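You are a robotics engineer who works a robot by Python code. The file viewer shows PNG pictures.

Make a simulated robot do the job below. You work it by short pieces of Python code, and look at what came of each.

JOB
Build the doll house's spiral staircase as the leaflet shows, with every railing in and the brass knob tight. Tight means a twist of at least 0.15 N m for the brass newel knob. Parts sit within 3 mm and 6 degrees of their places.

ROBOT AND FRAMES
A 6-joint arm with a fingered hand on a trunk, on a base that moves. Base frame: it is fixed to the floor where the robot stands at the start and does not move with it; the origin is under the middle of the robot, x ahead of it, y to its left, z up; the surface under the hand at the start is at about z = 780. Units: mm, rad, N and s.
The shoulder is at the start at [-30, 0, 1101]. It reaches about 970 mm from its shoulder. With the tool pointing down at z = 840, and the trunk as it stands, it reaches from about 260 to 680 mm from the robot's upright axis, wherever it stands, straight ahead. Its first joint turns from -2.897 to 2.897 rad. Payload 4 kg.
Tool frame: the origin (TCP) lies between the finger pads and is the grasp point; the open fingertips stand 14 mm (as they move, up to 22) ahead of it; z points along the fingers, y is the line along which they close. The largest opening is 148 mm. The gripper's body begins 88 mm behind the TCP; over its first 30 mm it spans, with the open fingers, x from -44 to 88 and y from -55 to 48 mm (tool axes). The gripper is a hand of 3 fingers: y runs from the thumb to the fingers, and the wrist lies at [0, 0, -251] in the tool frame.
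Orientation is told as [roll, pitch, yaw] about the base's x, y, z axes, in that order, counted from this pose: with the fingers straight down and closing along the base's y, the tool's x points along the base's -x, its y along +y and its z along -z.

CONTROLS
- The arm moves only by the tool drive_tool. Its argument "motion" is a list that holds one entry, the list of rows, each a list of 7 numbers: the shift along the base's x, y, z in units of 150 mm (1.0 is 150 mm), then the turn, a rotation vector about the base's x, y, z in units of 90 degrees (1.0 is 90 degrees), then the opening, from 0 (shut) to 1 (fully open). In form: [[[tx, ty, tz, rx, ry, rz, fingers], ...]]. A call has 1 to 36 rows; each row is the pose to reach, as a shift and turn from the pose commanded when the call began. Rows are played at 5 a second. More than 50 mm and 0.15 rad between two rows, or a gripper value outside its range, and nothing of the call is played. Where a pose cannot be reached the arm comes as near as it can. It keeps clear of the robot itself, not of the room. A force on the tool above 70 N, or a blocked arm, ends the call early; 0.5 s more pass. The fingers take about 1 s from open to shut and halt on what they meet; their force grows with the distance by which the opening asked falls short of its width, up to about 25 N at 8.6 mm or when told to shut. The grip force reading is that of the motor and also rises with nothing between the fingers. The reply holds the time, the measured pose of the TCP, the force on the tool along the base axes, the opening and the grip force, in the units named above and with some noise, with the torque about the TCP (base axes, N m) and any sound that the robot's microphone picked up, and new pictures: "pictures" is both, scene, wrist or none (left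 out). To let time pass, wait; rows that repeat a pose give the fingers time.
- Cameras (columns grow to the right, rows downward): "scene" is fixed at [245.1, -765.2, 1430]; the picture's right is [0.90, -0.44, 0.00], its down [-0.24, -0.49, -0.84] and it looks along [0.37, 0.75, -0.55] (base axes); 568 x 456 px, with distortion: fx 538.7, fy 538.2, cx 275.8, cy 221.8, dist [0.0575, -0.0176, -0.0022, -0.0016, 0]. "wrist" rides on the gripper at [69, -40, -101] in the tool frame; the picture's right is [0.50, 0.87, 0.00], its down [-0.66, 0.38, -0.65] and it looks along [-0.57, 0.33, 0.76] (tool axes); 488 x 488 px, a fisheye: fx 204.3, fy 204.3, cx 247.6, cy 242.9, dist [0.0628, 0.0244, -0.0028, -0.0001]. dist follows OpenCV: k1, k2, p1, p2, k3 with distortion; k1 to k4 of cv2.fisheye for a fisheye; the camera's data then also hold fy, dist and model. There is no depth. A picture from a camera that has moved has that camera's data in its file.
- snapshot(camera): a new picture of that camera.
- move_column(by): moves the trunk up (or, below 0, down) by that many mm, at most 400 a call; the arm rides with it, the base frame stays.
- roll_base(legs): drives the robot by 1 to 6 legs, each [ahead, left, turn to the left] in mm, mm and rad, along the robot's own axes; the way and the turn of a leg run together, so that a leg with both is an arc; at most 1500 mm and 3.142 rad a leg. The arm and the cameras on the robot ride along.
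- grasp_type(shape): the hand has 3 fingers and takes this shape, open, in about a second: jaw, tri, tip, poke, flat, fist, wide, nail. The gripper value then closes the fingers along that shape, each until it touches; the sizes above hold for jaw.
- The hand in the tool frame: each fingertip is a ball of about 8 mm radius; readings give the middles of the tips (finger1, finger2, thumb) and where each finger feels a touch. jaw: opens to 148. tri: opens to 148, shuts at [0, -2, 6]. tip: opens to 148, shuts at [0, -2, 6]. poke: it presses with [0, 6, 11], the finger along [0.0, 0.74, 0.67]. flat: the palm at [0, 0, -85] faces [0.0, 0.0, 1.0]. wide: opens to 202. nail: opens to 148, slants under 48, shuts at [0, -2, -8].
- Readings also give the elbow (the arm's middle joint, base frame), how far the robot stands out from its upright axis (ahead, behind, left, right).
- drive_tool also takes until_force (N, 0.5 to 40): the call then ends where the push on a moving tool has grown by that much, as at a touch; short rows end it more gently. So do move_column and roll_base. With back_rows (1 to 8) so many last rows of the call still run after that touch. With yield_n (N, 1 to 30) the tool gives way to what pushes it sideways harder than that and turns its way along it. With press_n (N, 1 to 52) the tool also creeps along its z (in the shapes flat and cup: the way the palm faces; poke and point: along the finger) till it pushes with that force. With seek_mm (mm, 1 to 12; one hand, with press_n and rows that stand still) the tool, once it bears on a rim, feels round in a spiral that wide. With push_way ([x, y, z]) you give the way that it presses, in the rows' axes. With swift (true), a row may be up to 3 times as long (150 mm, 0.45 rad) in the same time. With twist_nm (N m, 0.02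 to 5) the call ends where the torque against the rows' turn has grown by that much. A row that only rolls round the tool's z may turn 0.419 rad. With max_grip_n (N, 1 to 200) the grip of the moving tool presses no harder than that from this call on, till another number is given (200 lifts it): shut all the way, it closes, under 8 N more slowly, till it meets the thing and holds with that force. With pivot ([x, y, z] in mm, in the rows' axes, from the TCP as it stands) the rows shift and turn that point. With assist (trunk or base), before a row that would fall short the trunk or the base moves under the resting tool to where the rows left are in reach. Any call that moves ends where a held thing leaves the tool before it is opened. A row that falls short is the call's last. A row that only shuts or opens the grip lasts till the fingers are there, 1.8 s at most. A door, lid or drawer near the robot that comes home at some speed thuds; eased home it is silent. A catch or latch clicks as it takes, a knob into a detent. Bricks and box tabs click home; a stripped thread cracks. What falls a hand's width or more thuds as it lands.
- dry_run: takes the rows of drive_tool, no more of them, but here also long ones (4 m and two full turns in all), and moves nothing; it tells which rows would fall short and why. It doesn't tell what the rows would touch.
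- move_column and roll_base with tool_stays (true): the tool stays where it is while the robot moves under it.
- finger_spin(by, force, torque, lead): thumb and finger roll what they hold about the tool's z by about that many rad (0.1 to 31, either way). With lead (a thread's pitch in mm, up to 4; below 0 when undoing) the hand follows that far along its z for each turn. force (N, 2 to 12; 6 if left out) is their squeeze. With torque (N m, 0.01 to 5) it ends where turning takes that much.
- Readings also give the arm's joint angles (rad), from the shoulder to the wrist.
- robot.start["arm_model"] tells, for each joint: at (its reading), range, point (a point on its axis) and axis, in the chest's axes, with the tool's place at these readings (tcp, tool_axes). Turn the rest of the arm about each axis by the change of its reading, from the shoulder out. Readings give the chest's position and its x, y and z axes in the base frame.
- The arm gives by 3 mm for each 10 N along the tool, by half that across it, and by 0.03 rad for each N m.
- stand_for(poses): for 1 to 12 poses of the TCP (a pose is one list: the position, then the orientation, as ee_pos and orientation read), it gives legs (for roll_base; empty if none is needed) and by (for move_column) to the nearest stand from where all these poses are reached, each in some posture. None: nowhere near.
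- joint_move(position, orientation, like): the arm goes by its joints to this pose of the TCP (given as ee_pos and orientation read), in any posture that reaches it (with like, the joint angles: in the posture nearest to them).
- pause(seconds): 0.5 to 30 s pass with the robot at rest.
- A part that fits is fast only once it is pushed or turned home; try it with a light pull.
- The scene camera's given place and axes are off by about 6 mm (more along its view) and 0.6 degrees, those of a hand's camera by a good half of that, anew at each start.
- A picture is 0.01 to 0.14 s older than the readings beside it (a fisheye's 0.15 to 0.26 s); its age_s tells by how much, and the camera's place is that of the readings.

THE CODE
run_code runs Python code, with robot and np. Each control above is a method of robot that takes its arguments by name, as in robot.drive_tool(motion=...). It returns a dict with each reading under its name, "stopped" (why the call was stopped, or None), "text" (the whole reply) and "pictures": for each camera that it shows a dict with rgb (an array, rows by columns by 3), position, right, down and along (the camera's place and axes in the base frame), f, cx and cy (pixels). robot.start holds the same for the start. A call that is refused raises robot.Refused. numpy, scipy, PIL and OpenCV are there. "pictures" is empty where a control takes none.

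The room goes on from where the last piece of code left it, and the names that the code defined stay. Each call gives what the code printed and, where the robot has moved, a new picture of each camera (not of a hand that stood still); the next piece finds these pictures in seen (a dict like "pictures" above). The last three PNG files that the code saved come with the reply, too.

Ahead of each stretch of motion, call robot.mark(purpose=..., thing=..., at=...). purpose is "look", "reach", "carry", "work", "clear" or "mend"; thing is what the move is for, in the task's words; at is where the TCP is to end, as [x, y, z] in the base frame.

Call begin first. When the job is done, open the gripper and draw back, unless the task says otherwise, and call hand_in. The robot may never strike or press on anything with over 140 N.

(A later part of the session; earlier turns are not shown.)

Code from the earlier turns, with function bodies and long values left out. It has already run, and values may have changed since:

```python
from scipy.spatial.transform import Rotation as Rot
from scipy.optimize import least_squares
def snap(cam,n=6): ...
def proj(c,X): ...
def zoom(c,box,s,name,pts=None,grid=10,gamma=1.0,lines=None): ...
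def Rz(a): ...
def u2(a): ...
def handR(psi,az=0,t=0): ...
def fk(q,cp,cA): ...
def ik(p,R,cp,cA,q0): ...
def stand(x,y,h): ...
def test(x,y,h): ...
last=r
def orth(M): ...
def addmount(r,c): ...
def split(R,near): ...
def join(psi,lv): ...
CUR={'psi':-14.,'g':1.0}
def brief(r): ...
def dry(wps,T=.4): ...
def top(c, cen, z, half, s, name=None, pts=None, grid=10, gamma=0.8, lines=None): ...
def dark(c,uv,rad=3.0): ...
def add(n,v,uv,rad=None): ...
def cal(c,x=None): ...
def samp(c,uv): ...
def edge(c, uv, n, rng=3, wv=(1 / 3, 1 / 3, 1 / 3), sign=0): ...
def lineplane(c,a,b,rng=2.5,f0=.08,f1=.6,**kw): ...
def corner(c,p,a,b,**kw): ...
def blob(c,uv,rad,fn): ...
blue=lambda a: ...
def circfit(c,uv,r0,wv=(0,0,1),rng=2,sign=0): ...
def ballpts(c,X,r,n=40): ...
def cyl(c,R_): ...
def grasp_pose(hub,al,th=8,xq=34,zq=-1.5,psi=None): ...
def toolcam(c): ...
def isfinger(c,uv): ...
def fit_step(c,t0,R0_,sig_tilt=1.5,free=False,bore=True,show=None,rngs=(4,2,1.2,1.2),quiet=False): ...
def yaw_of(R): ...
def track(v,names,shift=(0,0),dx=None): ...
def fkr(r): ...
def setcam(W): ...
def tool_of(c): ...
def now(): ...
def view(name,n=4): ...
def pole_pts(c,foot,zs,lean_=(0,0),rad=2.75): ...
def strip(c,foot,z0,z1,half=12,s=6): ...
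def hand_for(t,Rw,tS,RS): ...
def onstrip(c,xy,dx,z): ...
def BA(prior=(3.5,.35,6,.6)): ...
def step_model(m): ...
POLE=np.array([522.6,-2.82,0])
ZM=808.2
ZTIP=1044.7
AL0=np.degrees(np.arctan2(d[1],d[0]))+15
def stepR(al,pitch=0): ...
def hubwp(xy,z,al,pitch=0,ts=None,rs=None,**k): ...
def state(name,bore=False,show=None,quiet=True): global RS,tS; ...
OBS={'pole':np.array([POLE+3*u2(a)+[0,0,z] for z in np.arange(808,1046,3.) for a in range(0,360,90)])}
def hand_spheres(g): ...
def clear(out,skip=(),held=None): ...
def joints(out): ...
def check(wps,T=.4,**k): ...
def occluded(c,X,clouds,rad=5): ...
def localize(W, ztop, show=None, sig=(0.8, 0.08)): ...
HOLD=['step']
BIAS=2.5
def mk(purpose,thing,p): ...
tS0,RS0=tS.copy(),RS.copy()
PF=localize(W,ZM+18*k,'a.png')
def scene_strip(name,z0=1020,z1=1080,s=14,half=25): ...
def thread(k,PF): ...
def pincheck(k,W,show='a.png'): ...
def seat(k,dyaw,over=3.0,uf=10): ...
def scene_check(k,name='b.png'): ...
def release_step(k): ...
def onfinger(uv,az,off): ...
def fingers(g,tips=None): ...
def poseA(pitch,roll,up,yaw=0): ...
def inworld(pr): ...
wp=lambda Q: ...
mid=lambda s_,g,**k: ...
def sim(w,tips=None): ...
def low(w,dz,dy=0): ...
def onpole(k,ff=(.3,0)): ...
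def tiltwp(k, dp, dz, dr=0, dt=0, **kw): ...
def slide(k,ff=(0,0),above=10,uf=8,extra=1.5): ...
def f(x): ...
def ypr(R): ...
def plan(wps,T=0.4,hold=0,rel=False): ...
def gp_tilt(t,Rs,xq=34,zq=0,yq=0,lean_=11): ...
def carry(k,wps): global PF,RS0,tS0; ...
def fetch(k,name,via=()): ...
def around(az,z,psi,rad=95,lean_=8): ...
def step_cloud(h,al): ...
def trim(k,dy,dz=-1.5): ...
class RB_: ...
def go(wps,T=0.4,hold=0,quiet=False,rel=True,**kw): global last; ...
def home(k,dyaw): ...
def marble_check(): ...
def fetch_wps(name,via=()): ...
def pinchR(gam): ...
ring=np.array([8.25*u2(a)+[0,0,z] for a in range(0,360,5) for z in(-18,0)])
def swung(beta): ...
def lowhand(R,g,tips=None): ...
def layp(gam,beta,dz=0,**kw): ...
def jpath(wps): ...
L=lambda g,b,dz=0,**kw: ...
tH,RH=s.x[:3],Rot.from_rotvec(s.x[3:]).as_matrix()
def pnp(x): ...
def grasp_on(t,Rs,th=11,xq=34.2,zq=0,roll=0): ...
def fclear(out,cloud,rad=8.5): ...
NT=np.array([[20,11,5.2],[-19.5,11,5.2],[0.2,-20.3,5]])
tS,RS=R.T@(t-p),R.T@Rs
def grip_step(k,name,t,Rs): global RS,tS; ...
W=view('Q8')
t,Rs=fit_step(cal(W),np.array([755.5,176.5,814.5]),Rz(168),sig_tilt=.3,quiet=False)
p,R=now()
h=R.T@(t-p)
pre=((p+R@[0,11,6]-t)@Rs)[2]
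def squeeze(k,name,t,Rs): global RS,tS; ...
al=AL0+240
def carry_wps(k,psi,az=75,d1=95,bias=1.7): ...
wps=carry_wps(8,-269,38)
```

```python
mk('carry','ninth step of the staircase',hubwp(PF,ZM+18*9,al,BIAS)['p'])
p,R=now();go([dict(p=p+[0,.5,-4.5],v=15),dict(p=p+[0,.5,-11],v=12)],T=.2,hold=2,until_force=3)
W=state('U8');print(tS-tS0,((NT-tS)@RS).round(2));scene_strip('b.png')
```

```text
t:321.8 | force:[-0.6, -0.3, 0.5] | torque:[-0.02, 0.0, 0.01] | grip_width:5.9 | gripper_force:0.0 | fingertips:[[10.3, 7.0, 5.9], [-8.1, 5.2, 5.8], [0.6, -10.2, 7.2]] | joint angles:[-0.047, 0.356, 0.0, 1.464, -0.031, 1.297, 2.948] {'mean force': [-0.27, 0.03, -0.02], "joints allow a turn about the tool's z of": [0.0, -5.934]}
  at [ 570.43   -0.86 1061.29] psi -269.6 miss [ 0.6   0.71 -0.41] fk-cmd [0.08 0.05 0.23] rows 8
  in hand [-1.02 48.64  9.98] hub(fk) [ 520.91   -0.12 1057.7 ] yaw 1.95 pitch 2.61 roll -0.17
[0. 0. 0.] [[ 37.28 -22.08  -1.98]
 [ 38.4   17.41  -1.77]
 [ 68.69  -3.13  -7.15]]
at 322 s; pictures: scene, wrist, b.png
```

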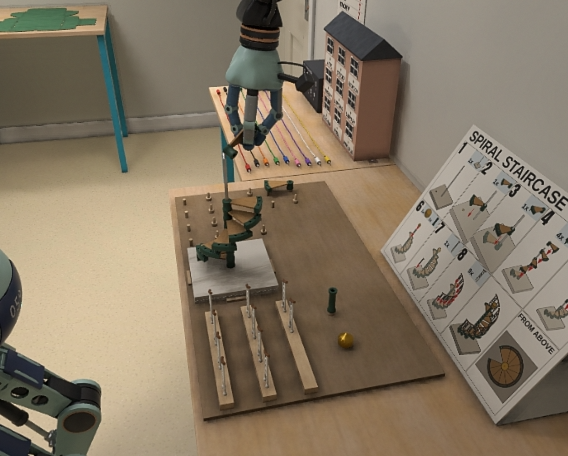

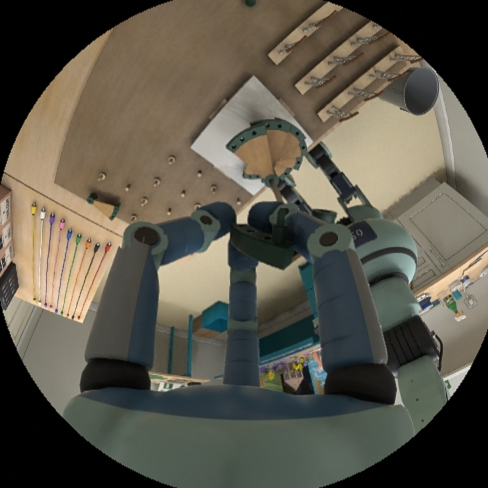

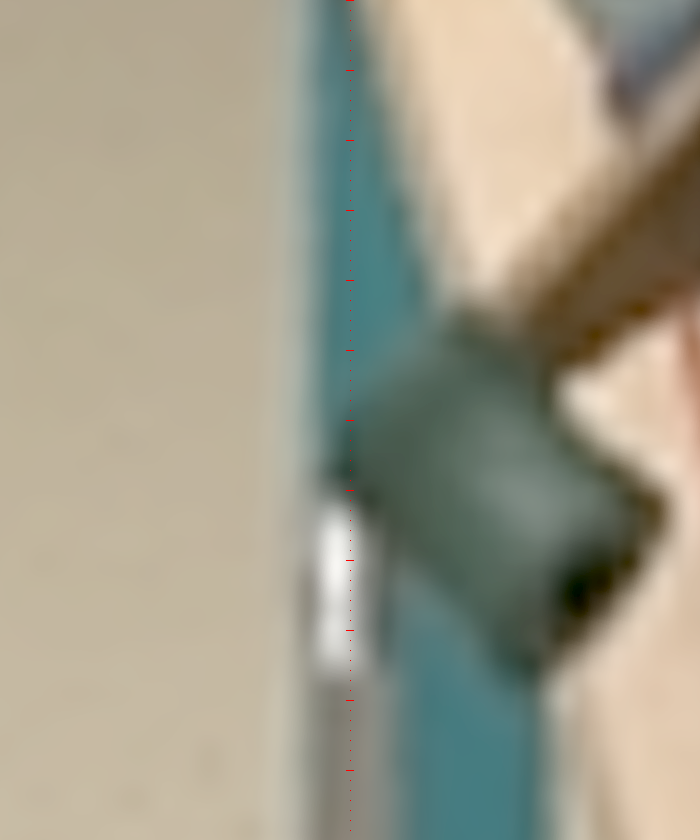

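```python
W=view('M8a',8);zoom(W,(200,140,340,310),6.5,'a.png',gamma=.55)
S=snap('scene',10);zoom(S,(205,85,305,185),10,'b.png',gamma=.6)
print(last['text']);print(now())
```

```text
t: 321.8
ee_pos: [570.7, -0.8, 1061.1]
orientation: [0.132, -0.004, 1.578]
force: [-0.6, -0.3, 0.5]
mean force: [-0.27, 0.03, -0.02]
torque: [-0.02, 0.0, 0.01]
grip_width: 5.9
gripper_force: 0.0
shape: jaw
fingertips: [[10.3, 7.0, 5.9], [-8.1, 5.2, 5.8], [0.6, -10.2, 7.2]]
joint angles: [-0.047, 0.356, 0.0, 1.464, -0.031, 1.297, 2.948]
elbow: [274.4, 68.0, 1410.9]
joints allow a turn about the tool's z of: [0.0, -5.934]
trunk travel left (down, up): [-253.0, 64.0]
robot x, y, heading: [93.9, 100.4, -0.245]
stands out: [579.0, 291.0, 355.0, 260.0]
chest position: [36.7, 115.1, 1106.2]
chest axes: [[0.9589, -0.2394, -0.1522], [0.2423, 0.9702, 0.0], [0.1477, -0.0369, 0.9884]]
(array([ 570.43,   -0.86, 1061.29]), array([[ 0.01, -0.99, -0.13],
       [-1.  , -0.01,  0.  ],
       [-0.  ,  0.13, -0.99]]))
at 322 s; pictures: a.png, b.png
```

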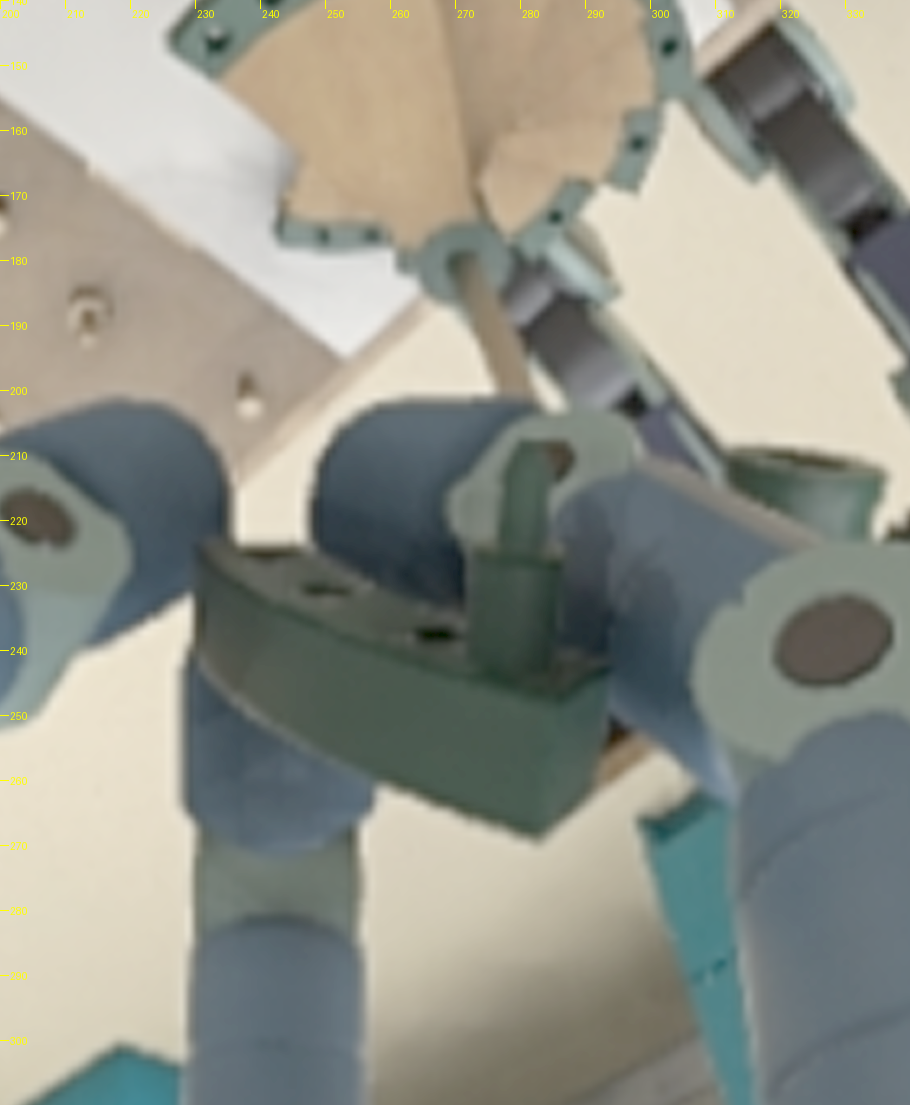

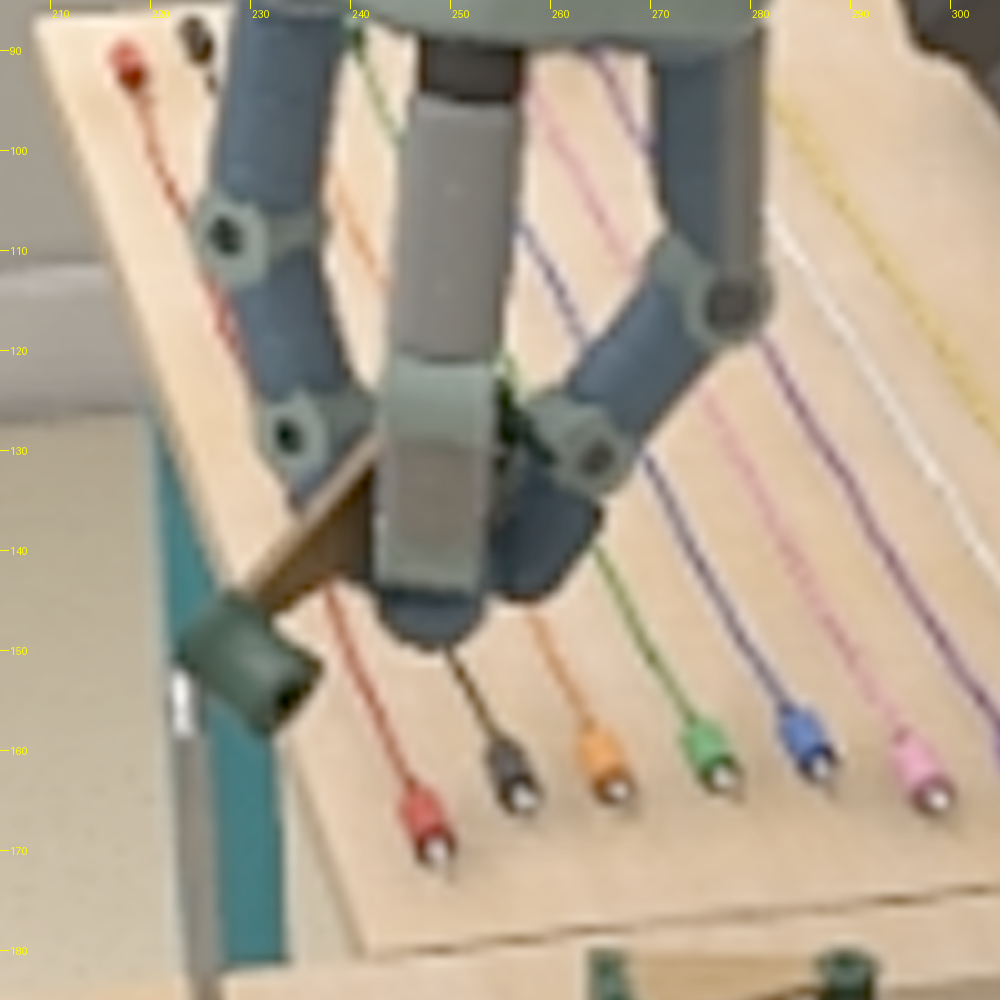

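```python
ct=toolcam(W);cs=cal(S);p,R=now()
Pm=np.array([56.6*u2(15.05)+[0,0,-9],56.6*u2(4.05)+[0,0,-9],56.6*u2(-9)+[0,0,-9],56.6*u2(-15)+[0,0,-24.5],61.5*u2(-20),61.5*u2(-20)+[0,0,-9],61.5*u2(20)+[0,0,-9],[0,0,-18]])
uvm=np.array([[240,225],[250,230.7],[267,237.5],[281.3,208],[283,269.5],[285.5,248],[230.5,223],[323.5,211]])
def pnp(x):
    Rr=Rot.from_rotvec(x[3:]).as_matrix()
    return np.r_[((proj(ct,x[:3]+Pm@Rr.T)-uvm)*np.array([.5,1,1,.7,.5,.5,.5,.7])[:,None]).ravel(),.7*(proj(cs,p+R@(x[:3]+Rr@[0,0,-18]))-[234.3,154.7]).ravel()]
s=least_squares(pnp,np.r_[tH,Rot.from_matrix(RH).as_rotvec()]);print(s.fun)
tH,RH=s.x[:3],Rot.from_rotvec(s.x[3:]).as_matrix();Rw=R@RH;print(tH,RH,'world',p+R@tH,Rw,yaw_of(Rw))
cl=step_cloud(np.zeros(3),0)@RH.T+tH
hubc=np.array([8.25*u2(a)+[0,0,z] for a in range(0,360,10) for z in range(-18,1)])@Rw.T+p+R@tH
print('hub to pole tip',np.linalg.norm(hubc-[521.3,-1,1042],axis=1).min()-3)
print('tips in step',(np.array(last['fingertips'])-tH)@RH)
print('pts in tool',Pm@RH.T+tH)
zoom(W,(200,140,340,310),6.5,'a.png',gamma=.55,pts=proj(ct,cl))
zoom(S,(205,85,305,185),10,'b.png',gamma=.6,pts=proj(cs,p+cl@R.T))
```

```text
[ 0.25  0.14 -0.39  0.25  0.57  0.97  0.91 -0.93 -0.97 -0.72 -0.8   0.03 -0.52  0.03  0.1  -0.73 -1.12  0.03]
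[17.76 49.65  8.51] [[-0.18 -0.51 -0.84]
 [-0.83 -0.38  0.41]
 [-0.53  0.77 -0.36]] world [ 520.2   -18.91 1059.22] [[ 0.89  0.27 -0.36]
 [ 0.18  0.52  0.83]
 [ 0.42 -0.81  0.41]] 11.634307169201051
hub to pole tip 14.195226691314556
tips in step [[ 38.11  17.99 -10.29]
 [ 42.96  28.06   4.44]
 [ 53.44  30.49  -9.68]]
pts in tool [[  7.94  -4.95  -5.84]
 [ 13.12  -2.4  -15.02]
 [ 19.83   2.93 -24.61]
 [ 36.03  -0.21 -22.86]
 [ 18.21   9.67 -38.21]
 [ 25.76   5.98 -34.98]
 [  4.12  -9.95  -2.62]
 [ 32.86  42.28  14.97]]
at 322 s; pictures: a.png, b.png
```

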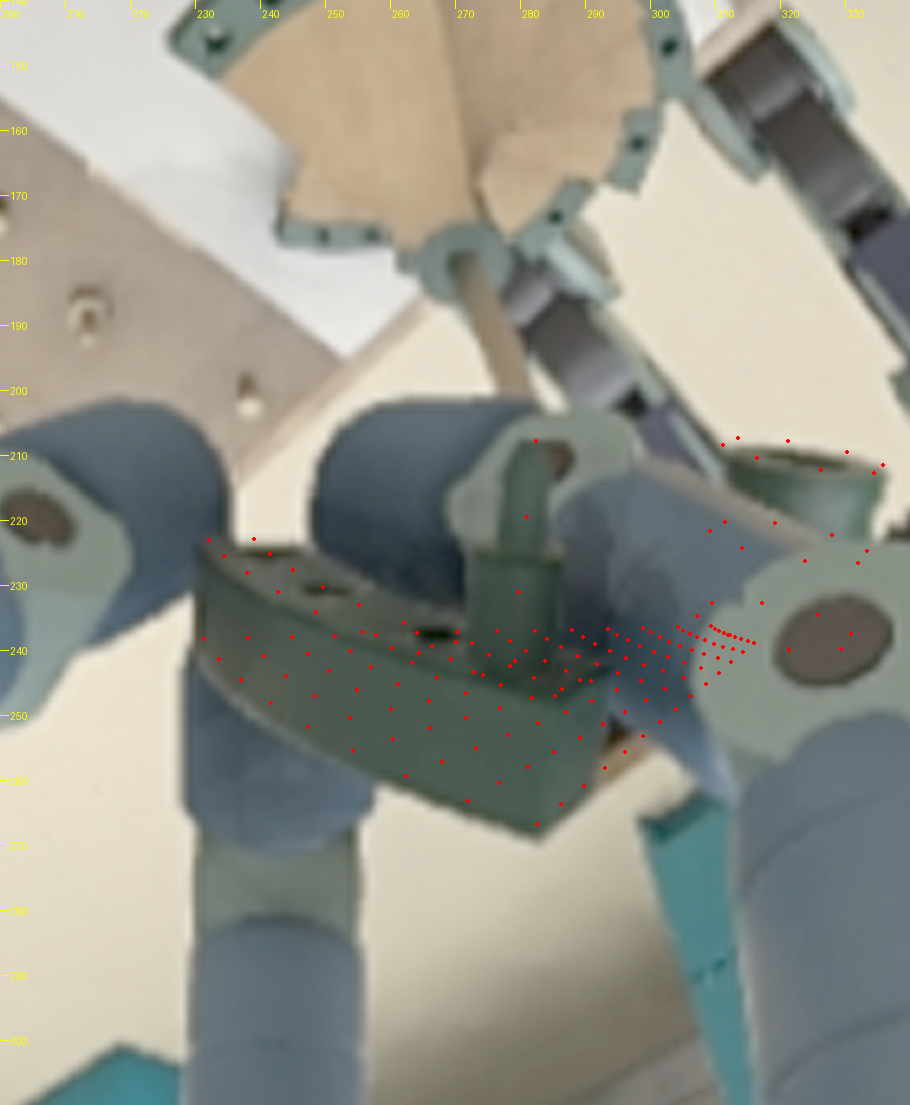

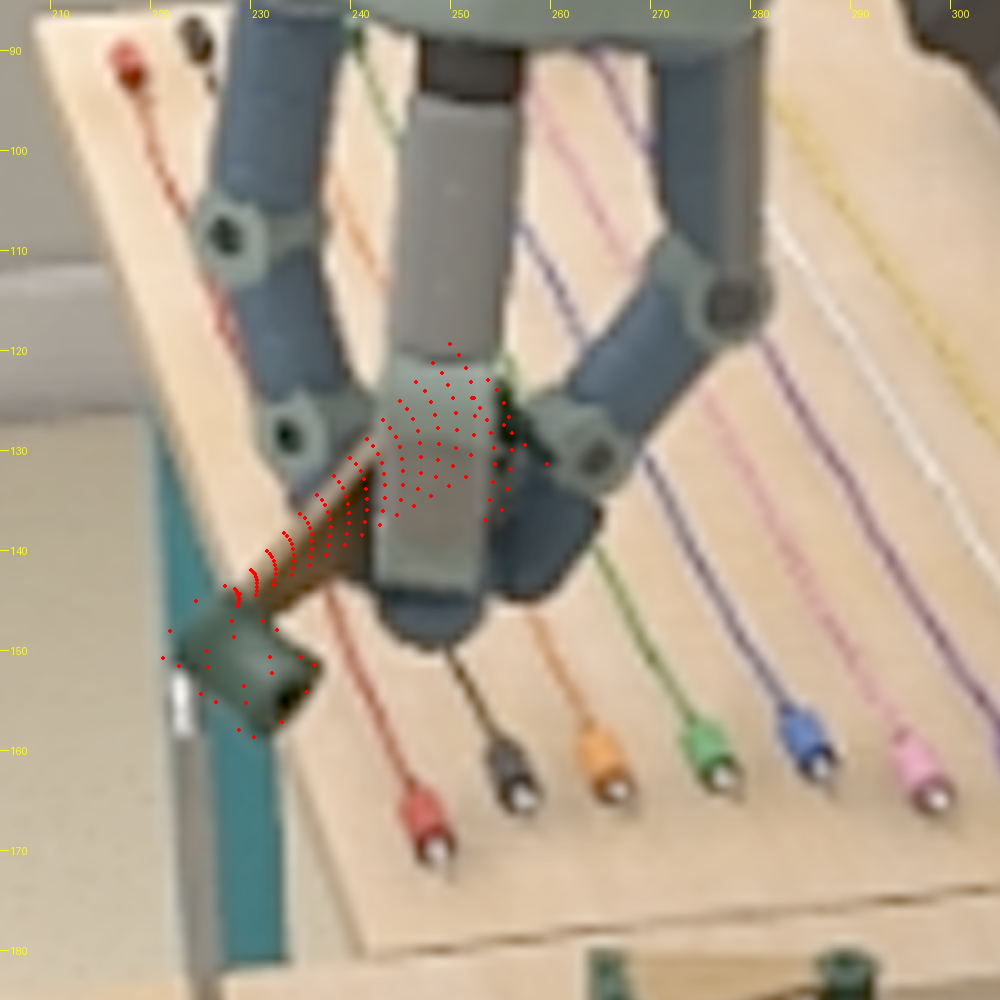

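```python
def tiltR(psi,th,phi=150): return handR(psi,180-(phi+180)+psi,th)
p,R=now();HOLD[0]=None
wps=[dict(p=p+[22,0,0],R=tiltR(-262,16,125),psi=-262,v=35,w=.25),dict(p=np.array([640,10,1010.]),R=tiltR(-225,18,140),psi=-225,v=90,w=.5),dict(p=np.array([700,45,900.]),R=tiltR(-150,22,148),psi=-150,v=100,w=.55),dict(p=np.array([708,52,858.]),R=tiltR(-108,28,150),psi=-108,v=70,w=.55)]
check(wps,held=cl);dry(wps)
```

```text
rows 33 {'pole': (12.0, 0.0)} J5 -0.69..0.05 J6min 0.93 J7 0.85..2.94 J4min 0.93 err 0.0 maxdq 0.08
33 every row is in reach
fingertips at the last pose, as now bent (base frame): [[719.0, 57.0, 849.0], [711.0, 41.0, 856.0], [700.0, 52.0, 850.0]]
at 322 s; pictures: scene, wrist
```

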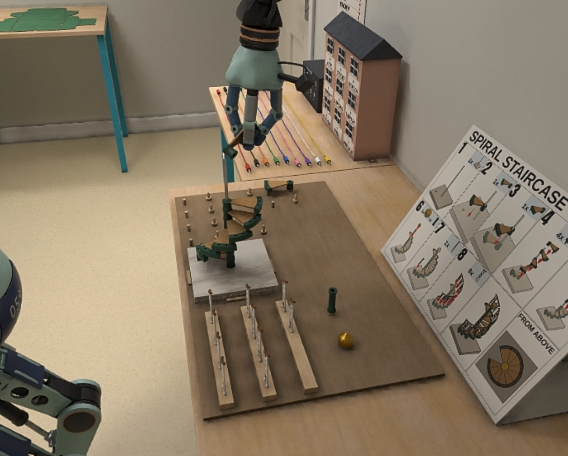

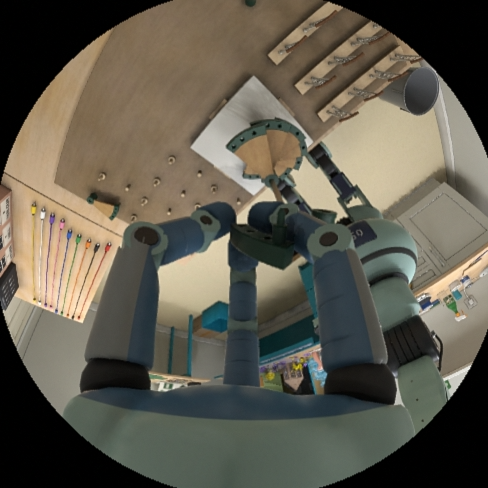

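```python
mk('mend','ninth step of the staircase',wps[-1]['p'])
go(wps,hold=2,rel=False)
W=view('M8b',6);zoom(W,(200,140,380,320),5.5,'a.png',gamma=.55,pts=proj(toolcam(W),cl))
S=snap('scene',8);p,R=now();u=proj(cal(S),p);zoom(S,(u[0]-50,u[1]-50,u[0]+50,u[1]+50),10,'b.png',gamma=.6,pts=proj(cal(S),p+cl@R.T))
```

```text
t:329.2 | force:[-0.3, 1.0, 0.4] | torque:[-0.01, -0.02, 0.06] | grip_width:1.6 | gripper_force:14.9 | fingertips:[[5.6, 4.2, 3.2], [-3.3, 4.1, 5.2], [0.2, -6.8, 5.1]] | joint angles:[-0.339, 0.843, 0.0, 1.293, -0.693, 0.922, 0.848] {'mean force': [0.14, 0.01, -0.05], 'touch': [[23.2, 11.7, -29.6], None, None], "joints allow a turn about the tool's z of": [2.094, -3.84]}
  at [708.45  50.52 858.41] psi -107.9 miss [ 0.45 -1.48  0.41] fk-cmd [ 0.45 -1.48  0.41] rows 35
at 329 s; pictures: scene, wrist, a.png, b.png
```

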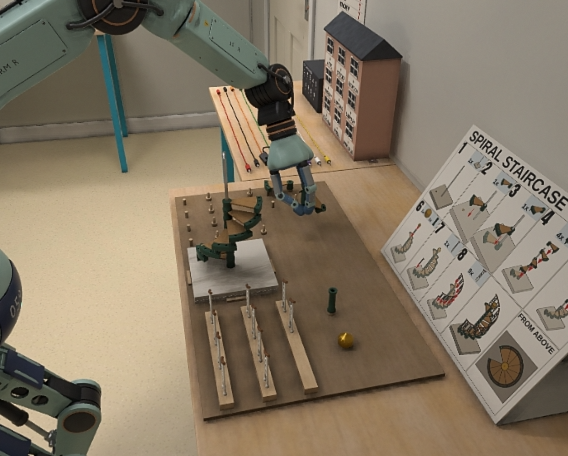

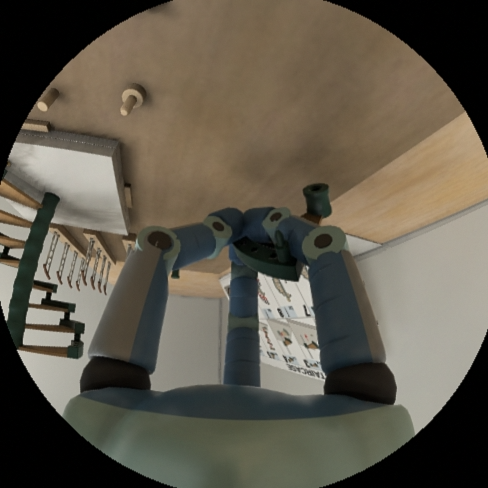

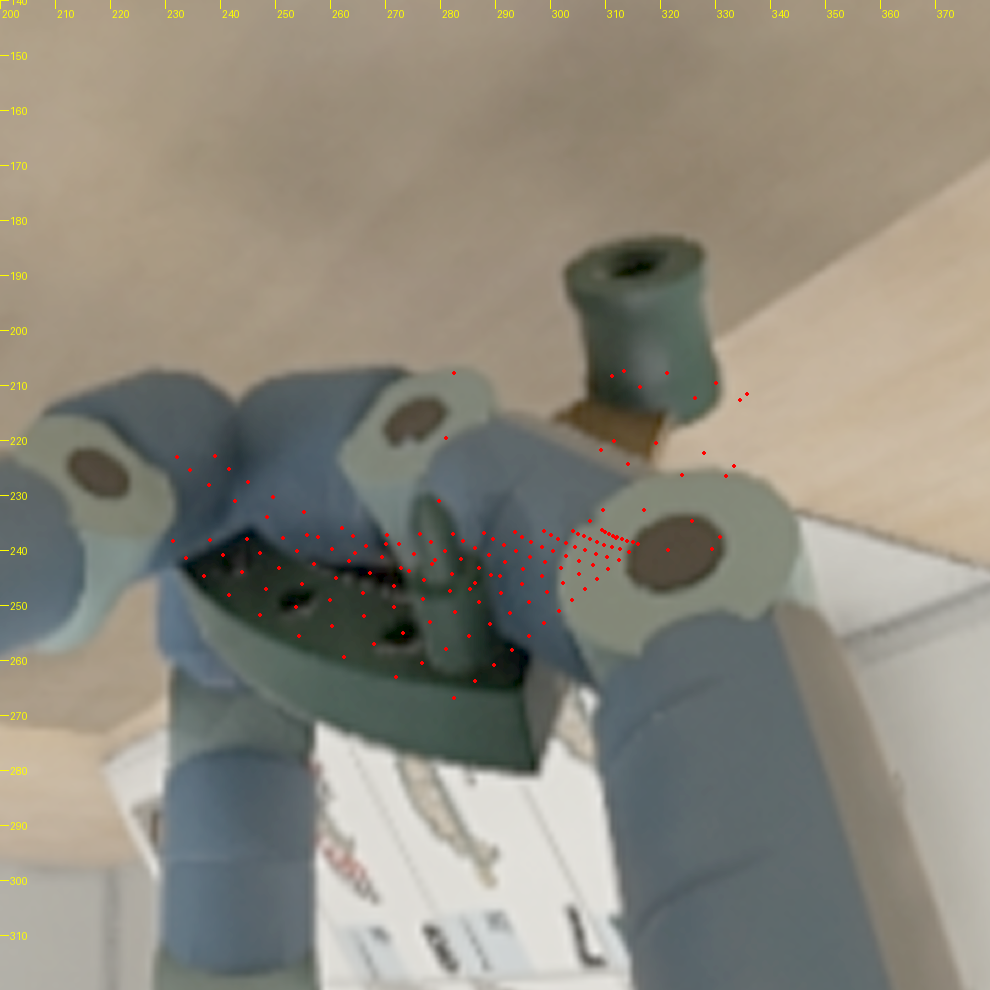

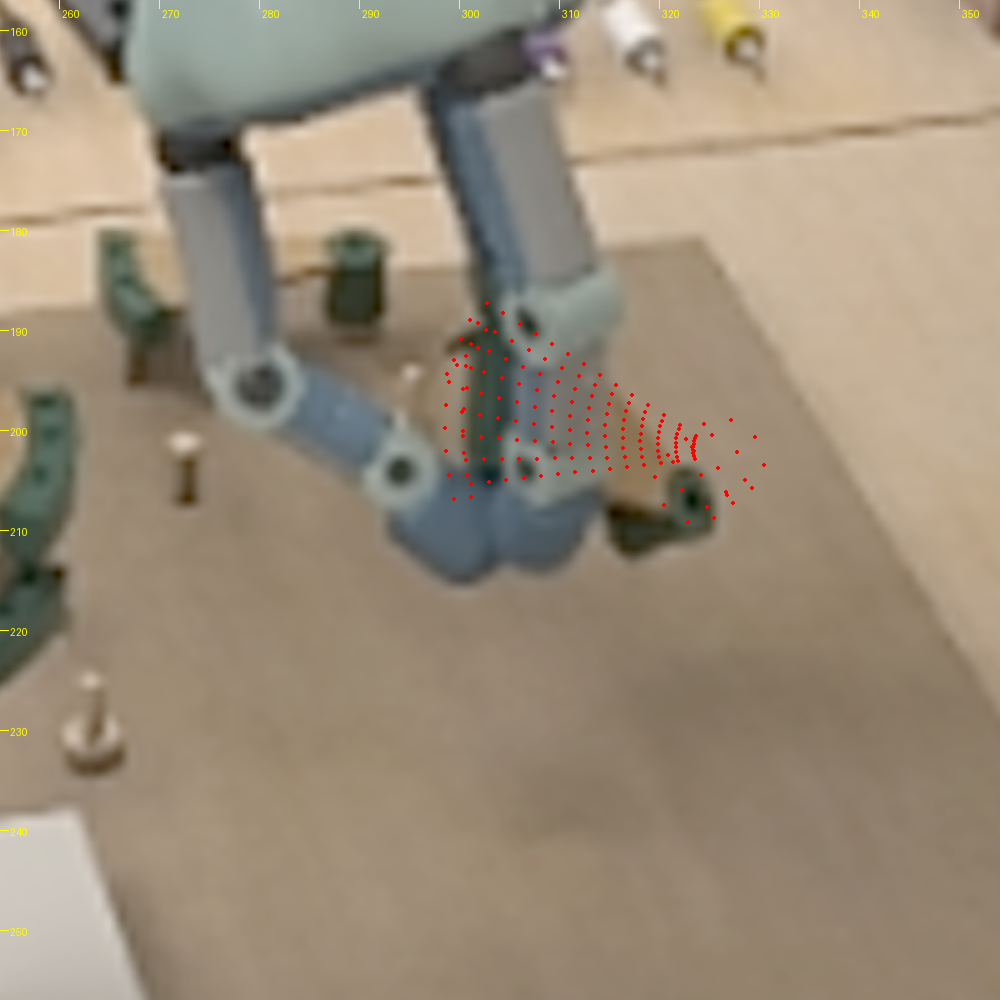

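```python
ct=toolcam(W);cs=cal(S);p,R=now()
Pm=np.array([[0,0,-18],56.6*u2(15.05)+[0,0,-9],56.6*u2(4.05)+[0,0,-9],56.6*u2(-9)+[0,0,-9],56.6*u2(-15)+[0,0,-24],61.5*u2(-20),61.5*u2(-20)+[0,0,-9]])
uvm=np.array([[315.3,188.8],[242,242],[253.7,249],[273,255],[278,231],[298,281],[295,265.5]])
def pnp(x):
    Rr=Rot.from_rotvec(x[3:]).as_matrix()
    return np.r_[((proj(ct,x[:3]+Pm@Rr.T)-uvm)*np.array([1,.5,1,.7,.5,.5,.5])[:,None]).ravel(),.7*(proj(cs,p+R@x[:3])-[323.3,207]).ravel()]
s=least_squares(pnp,np.r_[tH,Rot.from_matrix(RH).as_rotvec()]);print(s.fun)
tH,RH=s.x[:3],Rot.from_rotvec(s.x[3:]).as_matrix();Rw=R@RH;print(tH,RH,p+R@tH,Rw,yaw_of(Rw))
for Rt in(R,pinchR(21),tiltR(-100,30,148)):
    Rw=Rt@RH;print('n',Rw[:,2].round(2),'x',Rw[:,0].round(2),'hub low',((ring@RH.T+tH)@Rt.T)[:,2].min().round(1),'hand low',round(lowhand(Rt,0,np.array(last['fingertips'])),1))
```

```text
[-0.22 -0.29  0.15  0.16  0.12  0.21  0.75  0.41  0.68 -0.98 -0.98  0.01 -0.85  0.29  0.23 -0.29]
[28.18 42.14 16.54] [[-0.43 -0.58 -0.69]
 [-0.54 -0.44  0.71]
 [-0.72  0.68 -0.13]] [758.96  56.46 842.38] [[-0.73 -0.54  0.43]
 [ 0.1  -0.7  -0.71]
 [ 0.68 -0.47  0.56]] 172.35353393979264
n [ 0.43 -0.71  0.56] x [-0.73  0.1   0.68] hub low -33.0 hand low -13.9
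n [ 0.51 -0.64  0.57] x [-0.78 -0.06  0.62] hub low -28.7 hand low -14.5
n [ 0.51 -0.62  0.59] x [-0.75  0.01  0.66] hub low -32.4 hand low -14.1
at 329 s; pictures: none, as the robot has not moved
```

```python
wps=[dict(p=np.array([713,54,824.]),R=pinchR(24),psi=-100,v=40,w=.3),dict(p=np.array([707,55,815.]),R=pinchR(21),psi=-100,v=18,w=.25),dict(p=np.array([704.5,57,810.5]),R=handR(-98,122,25),psi=-98,v=15,w=.25)]
mk('mend','ninth step of the staircase',wps[-1]['p'])
go(wps,T=.2,hold=2,until_force=5,rel=False)
W=view('M8c',6);zoom(W,(200,140,380,320),5.5,'a.png',gamma=.55)
S=snap('scene',8);p,R=now();u=proj(cal(S),p);zoom(S,(u[0]-50,u[1]-50,u[0]+50,u[1]+50),10,'b.png',gamma=.6)
```

```text
t:331.0 | stopped:stopped in row 5: the held thing left the tool; the commanded pose is now the measured one | force:[0.6, 0.4, 0.3] | torque:[-0.01, 0.02, -0.01] | grip_width:0.9 | gripper_force:10.2 | fingertips:[[6.1, 4.5, 4.6], [-3.3, 4.1, 5.2], [0.2, -6.8, 5.1]] | joint angles:[-0.33, 0.82, 0.0, 1.438, -0.846, 0.703, 0.942] {"joints allow a turn about the tool's z of": [2.094, -3.84], 'stopped in row 5': 'the held thing left the tool; the commanded pose is now the measured one'}
  at [711.72  52.31 834.33] psi -102.2 miss [ 7.22 -4.69 23.83] fk-cmd [0. 0. 0.] rows 13
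at 331 s; pictures: scene, wrist, a.png, b.png
```

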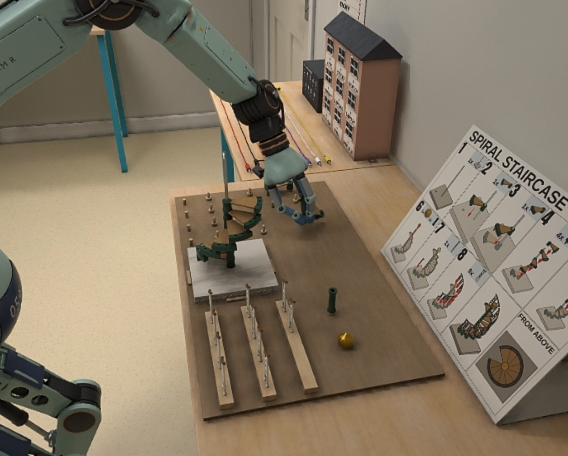

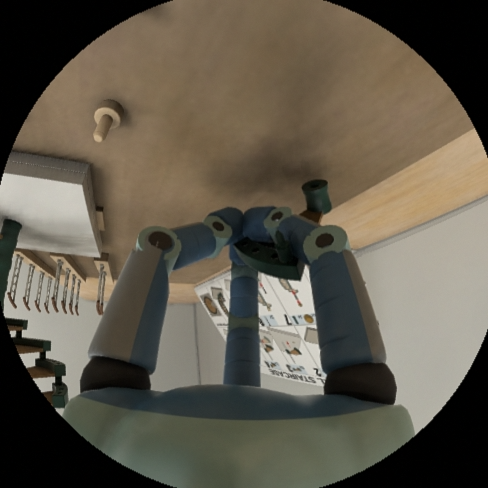

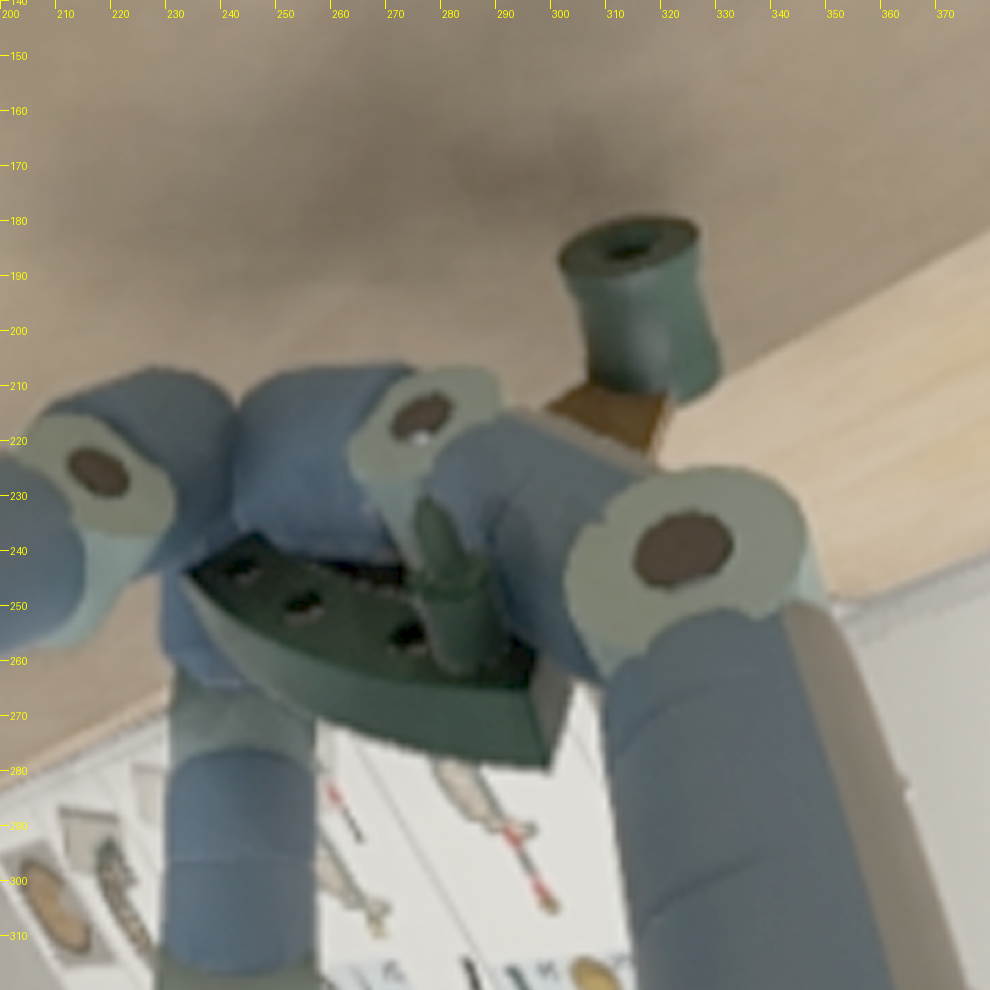

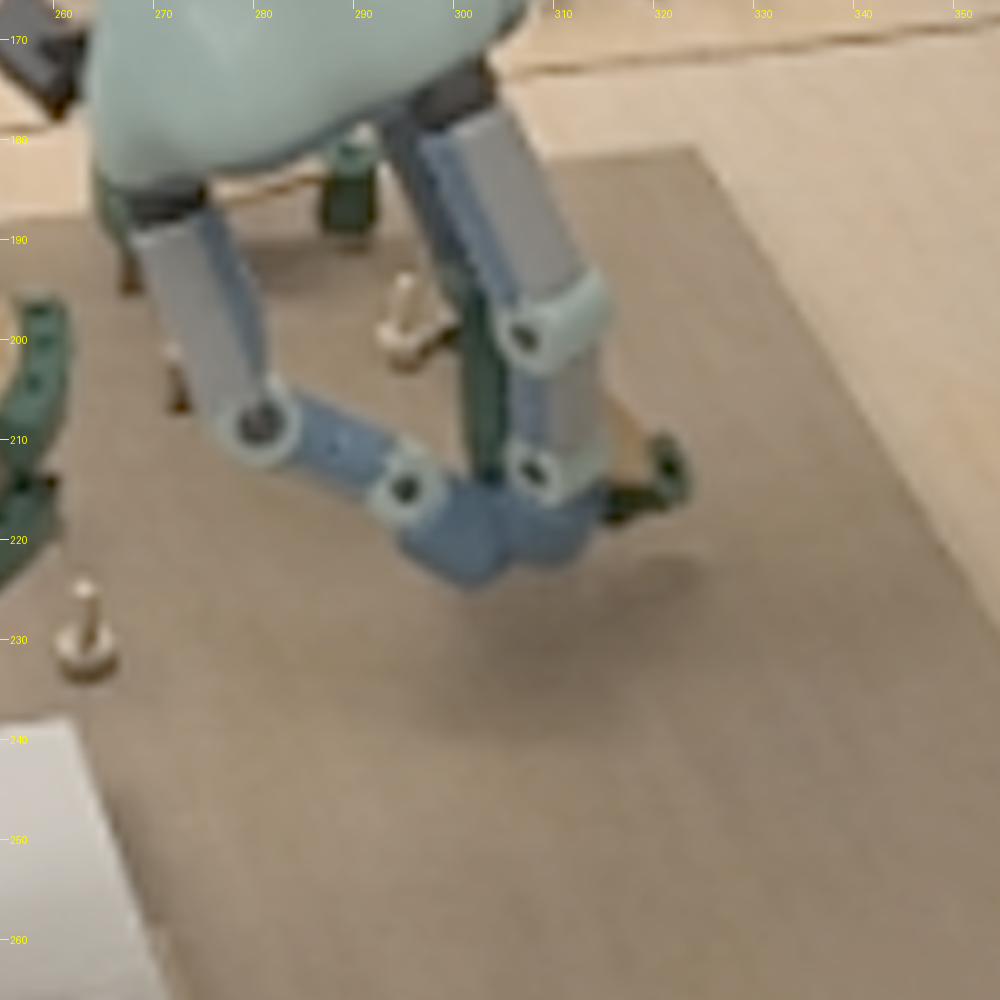

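```python
go(wps,T=.2,hold=2,until_force=5,rel=False)
W=view('M8c',6);zoom(W,(200,140,380,320),5.5,'a.png',gamma=.55)
S=snap('scene',8);p,R=now();u=proj(cal(S),p);zoom(S,(u[0]-50,u[1]-50,u[0]+50,u[1]+50),10,'b.png',gamma=.6)
```

```text
t:333.2 | force:[-1.1, -0.1, -0.1] | torque:[0.04, 0.01, -0.02] | grip_width:0.9 | gripper_force:15.3 | fingertips:[[6.2, 3.7, 4.2], [-3.3, 4.1, 5.2], [0.2, -6.8, 5.1]] | joint angles:[-0.309, 0.838, 0.0, 1.461, -0.784, 0.625, 0.831] {'mean force': [-0.39, -0.24, -0.11], "joints allow a turn about the tool's z of": [2.094, -3.84]}
  at [704.31  56.67 809.66] psi -98.2 miss [-0.19 -0.33 -0.84] fk-cmd [-0.19 -0.33 -0.84] rows 10
at 333 s; pictures: scene, wrist, a.png, b.png
```

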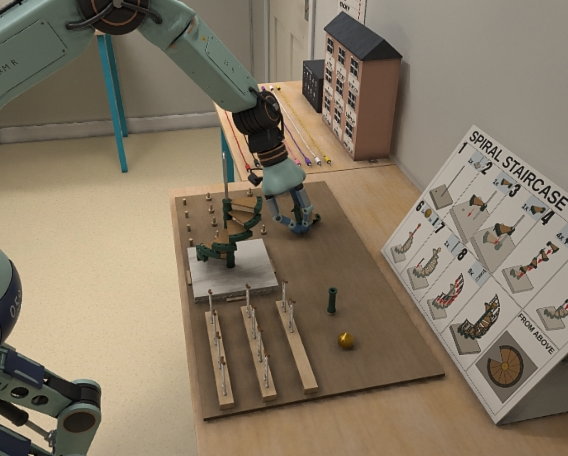

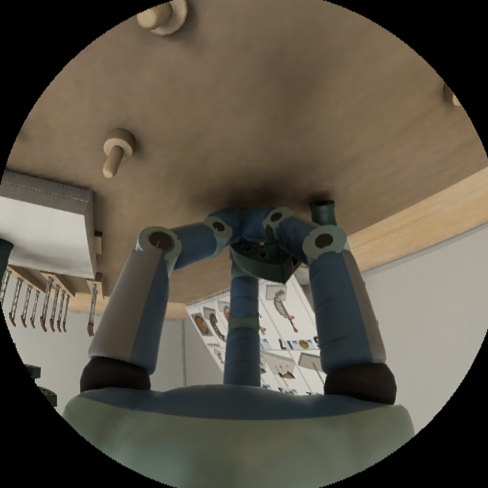

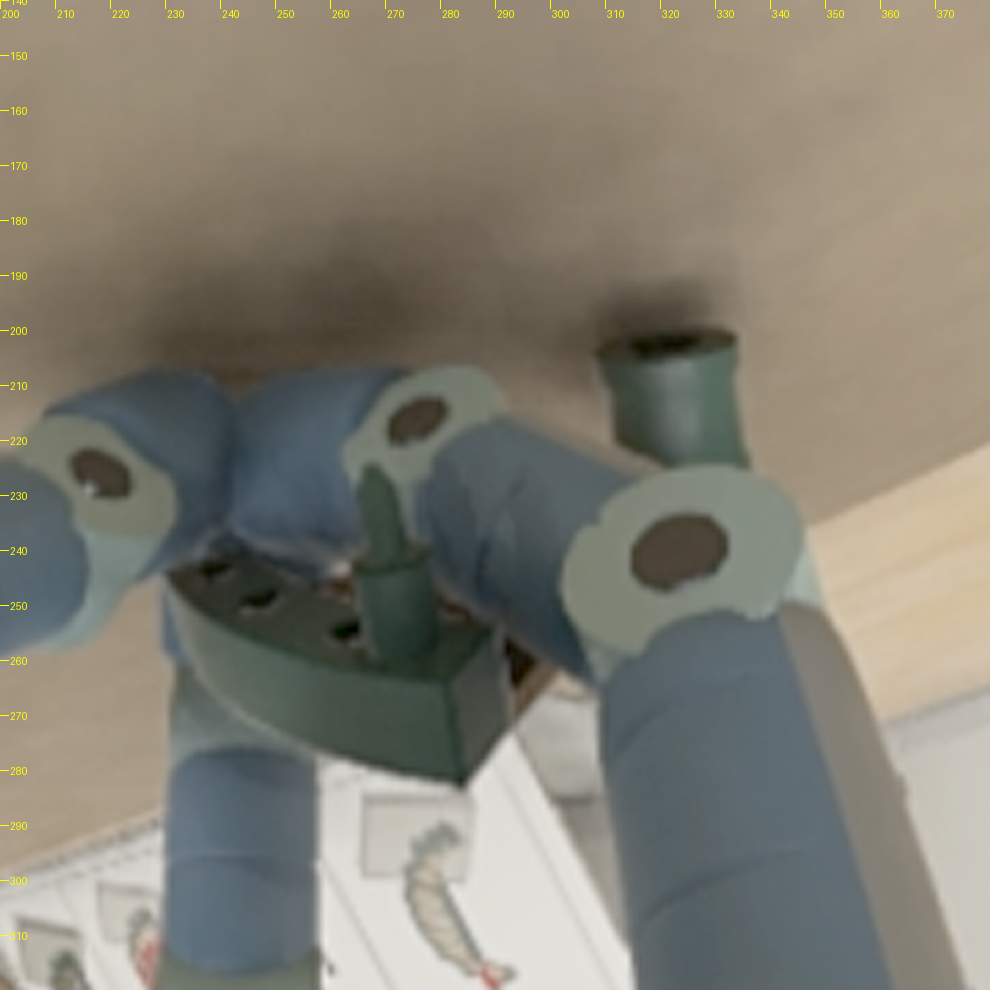

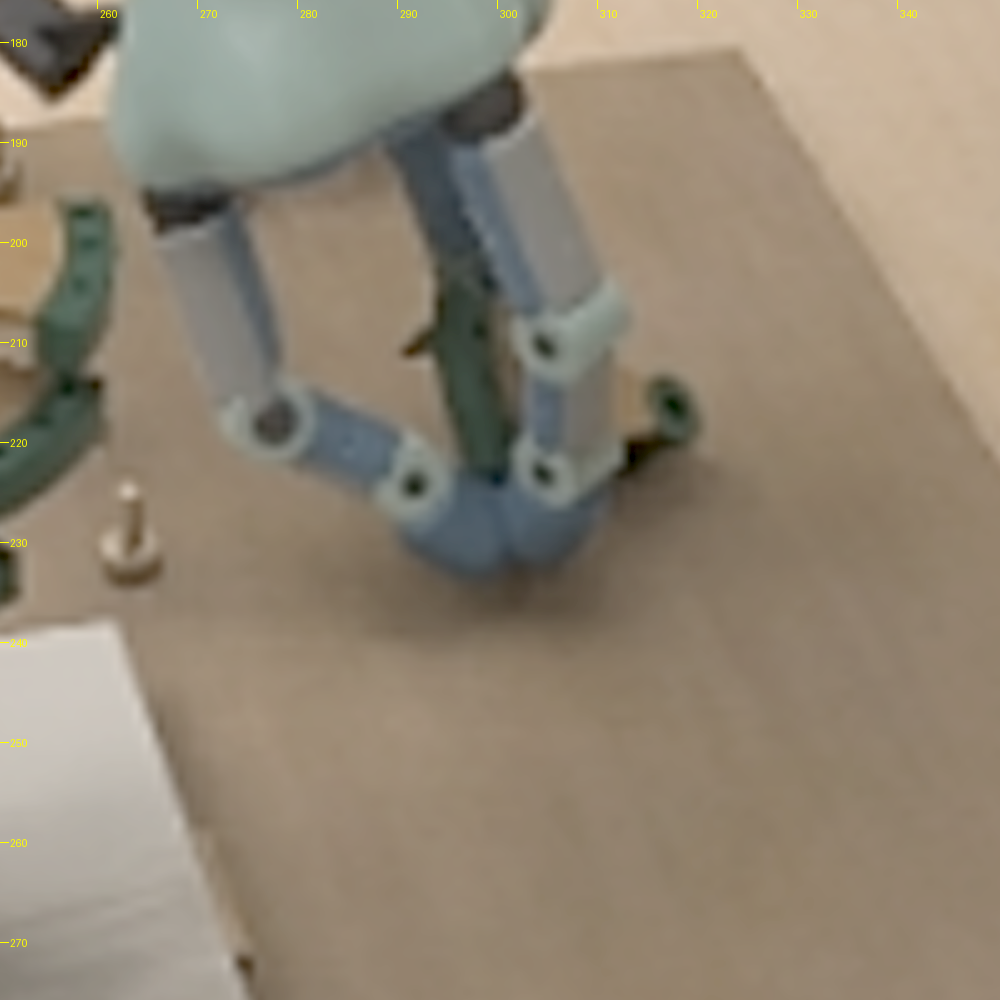

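```python
CUR['g']=0
wps=[dict(p=np.array([705.5,67.5,811.3]),R=handR(-96,118,22),psi=-96,g=28,t=1.2),dict(p=np.array([705.5,77,814.]),R=handR(-95,120,13),psi=-95,g=60,t=1.0)]
mk('mend','ninth step of the staircase',wps[-1]['p'])
go(wps,T=.2,hold=2,until_force=8,rel=False);HOLD[0]=None
W=view('M8d',6);zoom(W,(180,140,360,320),5.5,'a.png',gamma=.55)
S=snap('scene',8);p,R=now();u=proj(cal(S),p);zoom(S,(u[0]-50,u[1]-50,u[0]+50,u[1]+50),10,'b.png',gamma=.6)
```

```text
t:336.4 | force:[-0.2, 0.3, 0.2] | torque:[0.01, 0.05, -0.03] | grip_width:59.8 | gripper_force:0.0 | fingertips:[[33.1, 18.9, 5.9], [-32.7, 18.9, 5.6], [-0.2, -38.0, 6.1]] | joint angles:[-0.274, 0.862, 0.0, 1.321, -0.361, 0.738, 0.368] {'mean force': [-0.17, 0.55, -0.06], "joints allow a turn about the tool's z of": [2.618, -3.316]}
  at [706.37  77.04 814.03] psi -94.8 miss [0.87 0.04 0.03] fk-cmd [0.87 0.04 0.03] rows 14
at 336 s; pictures: scene, wrist, a.png, b.png
```

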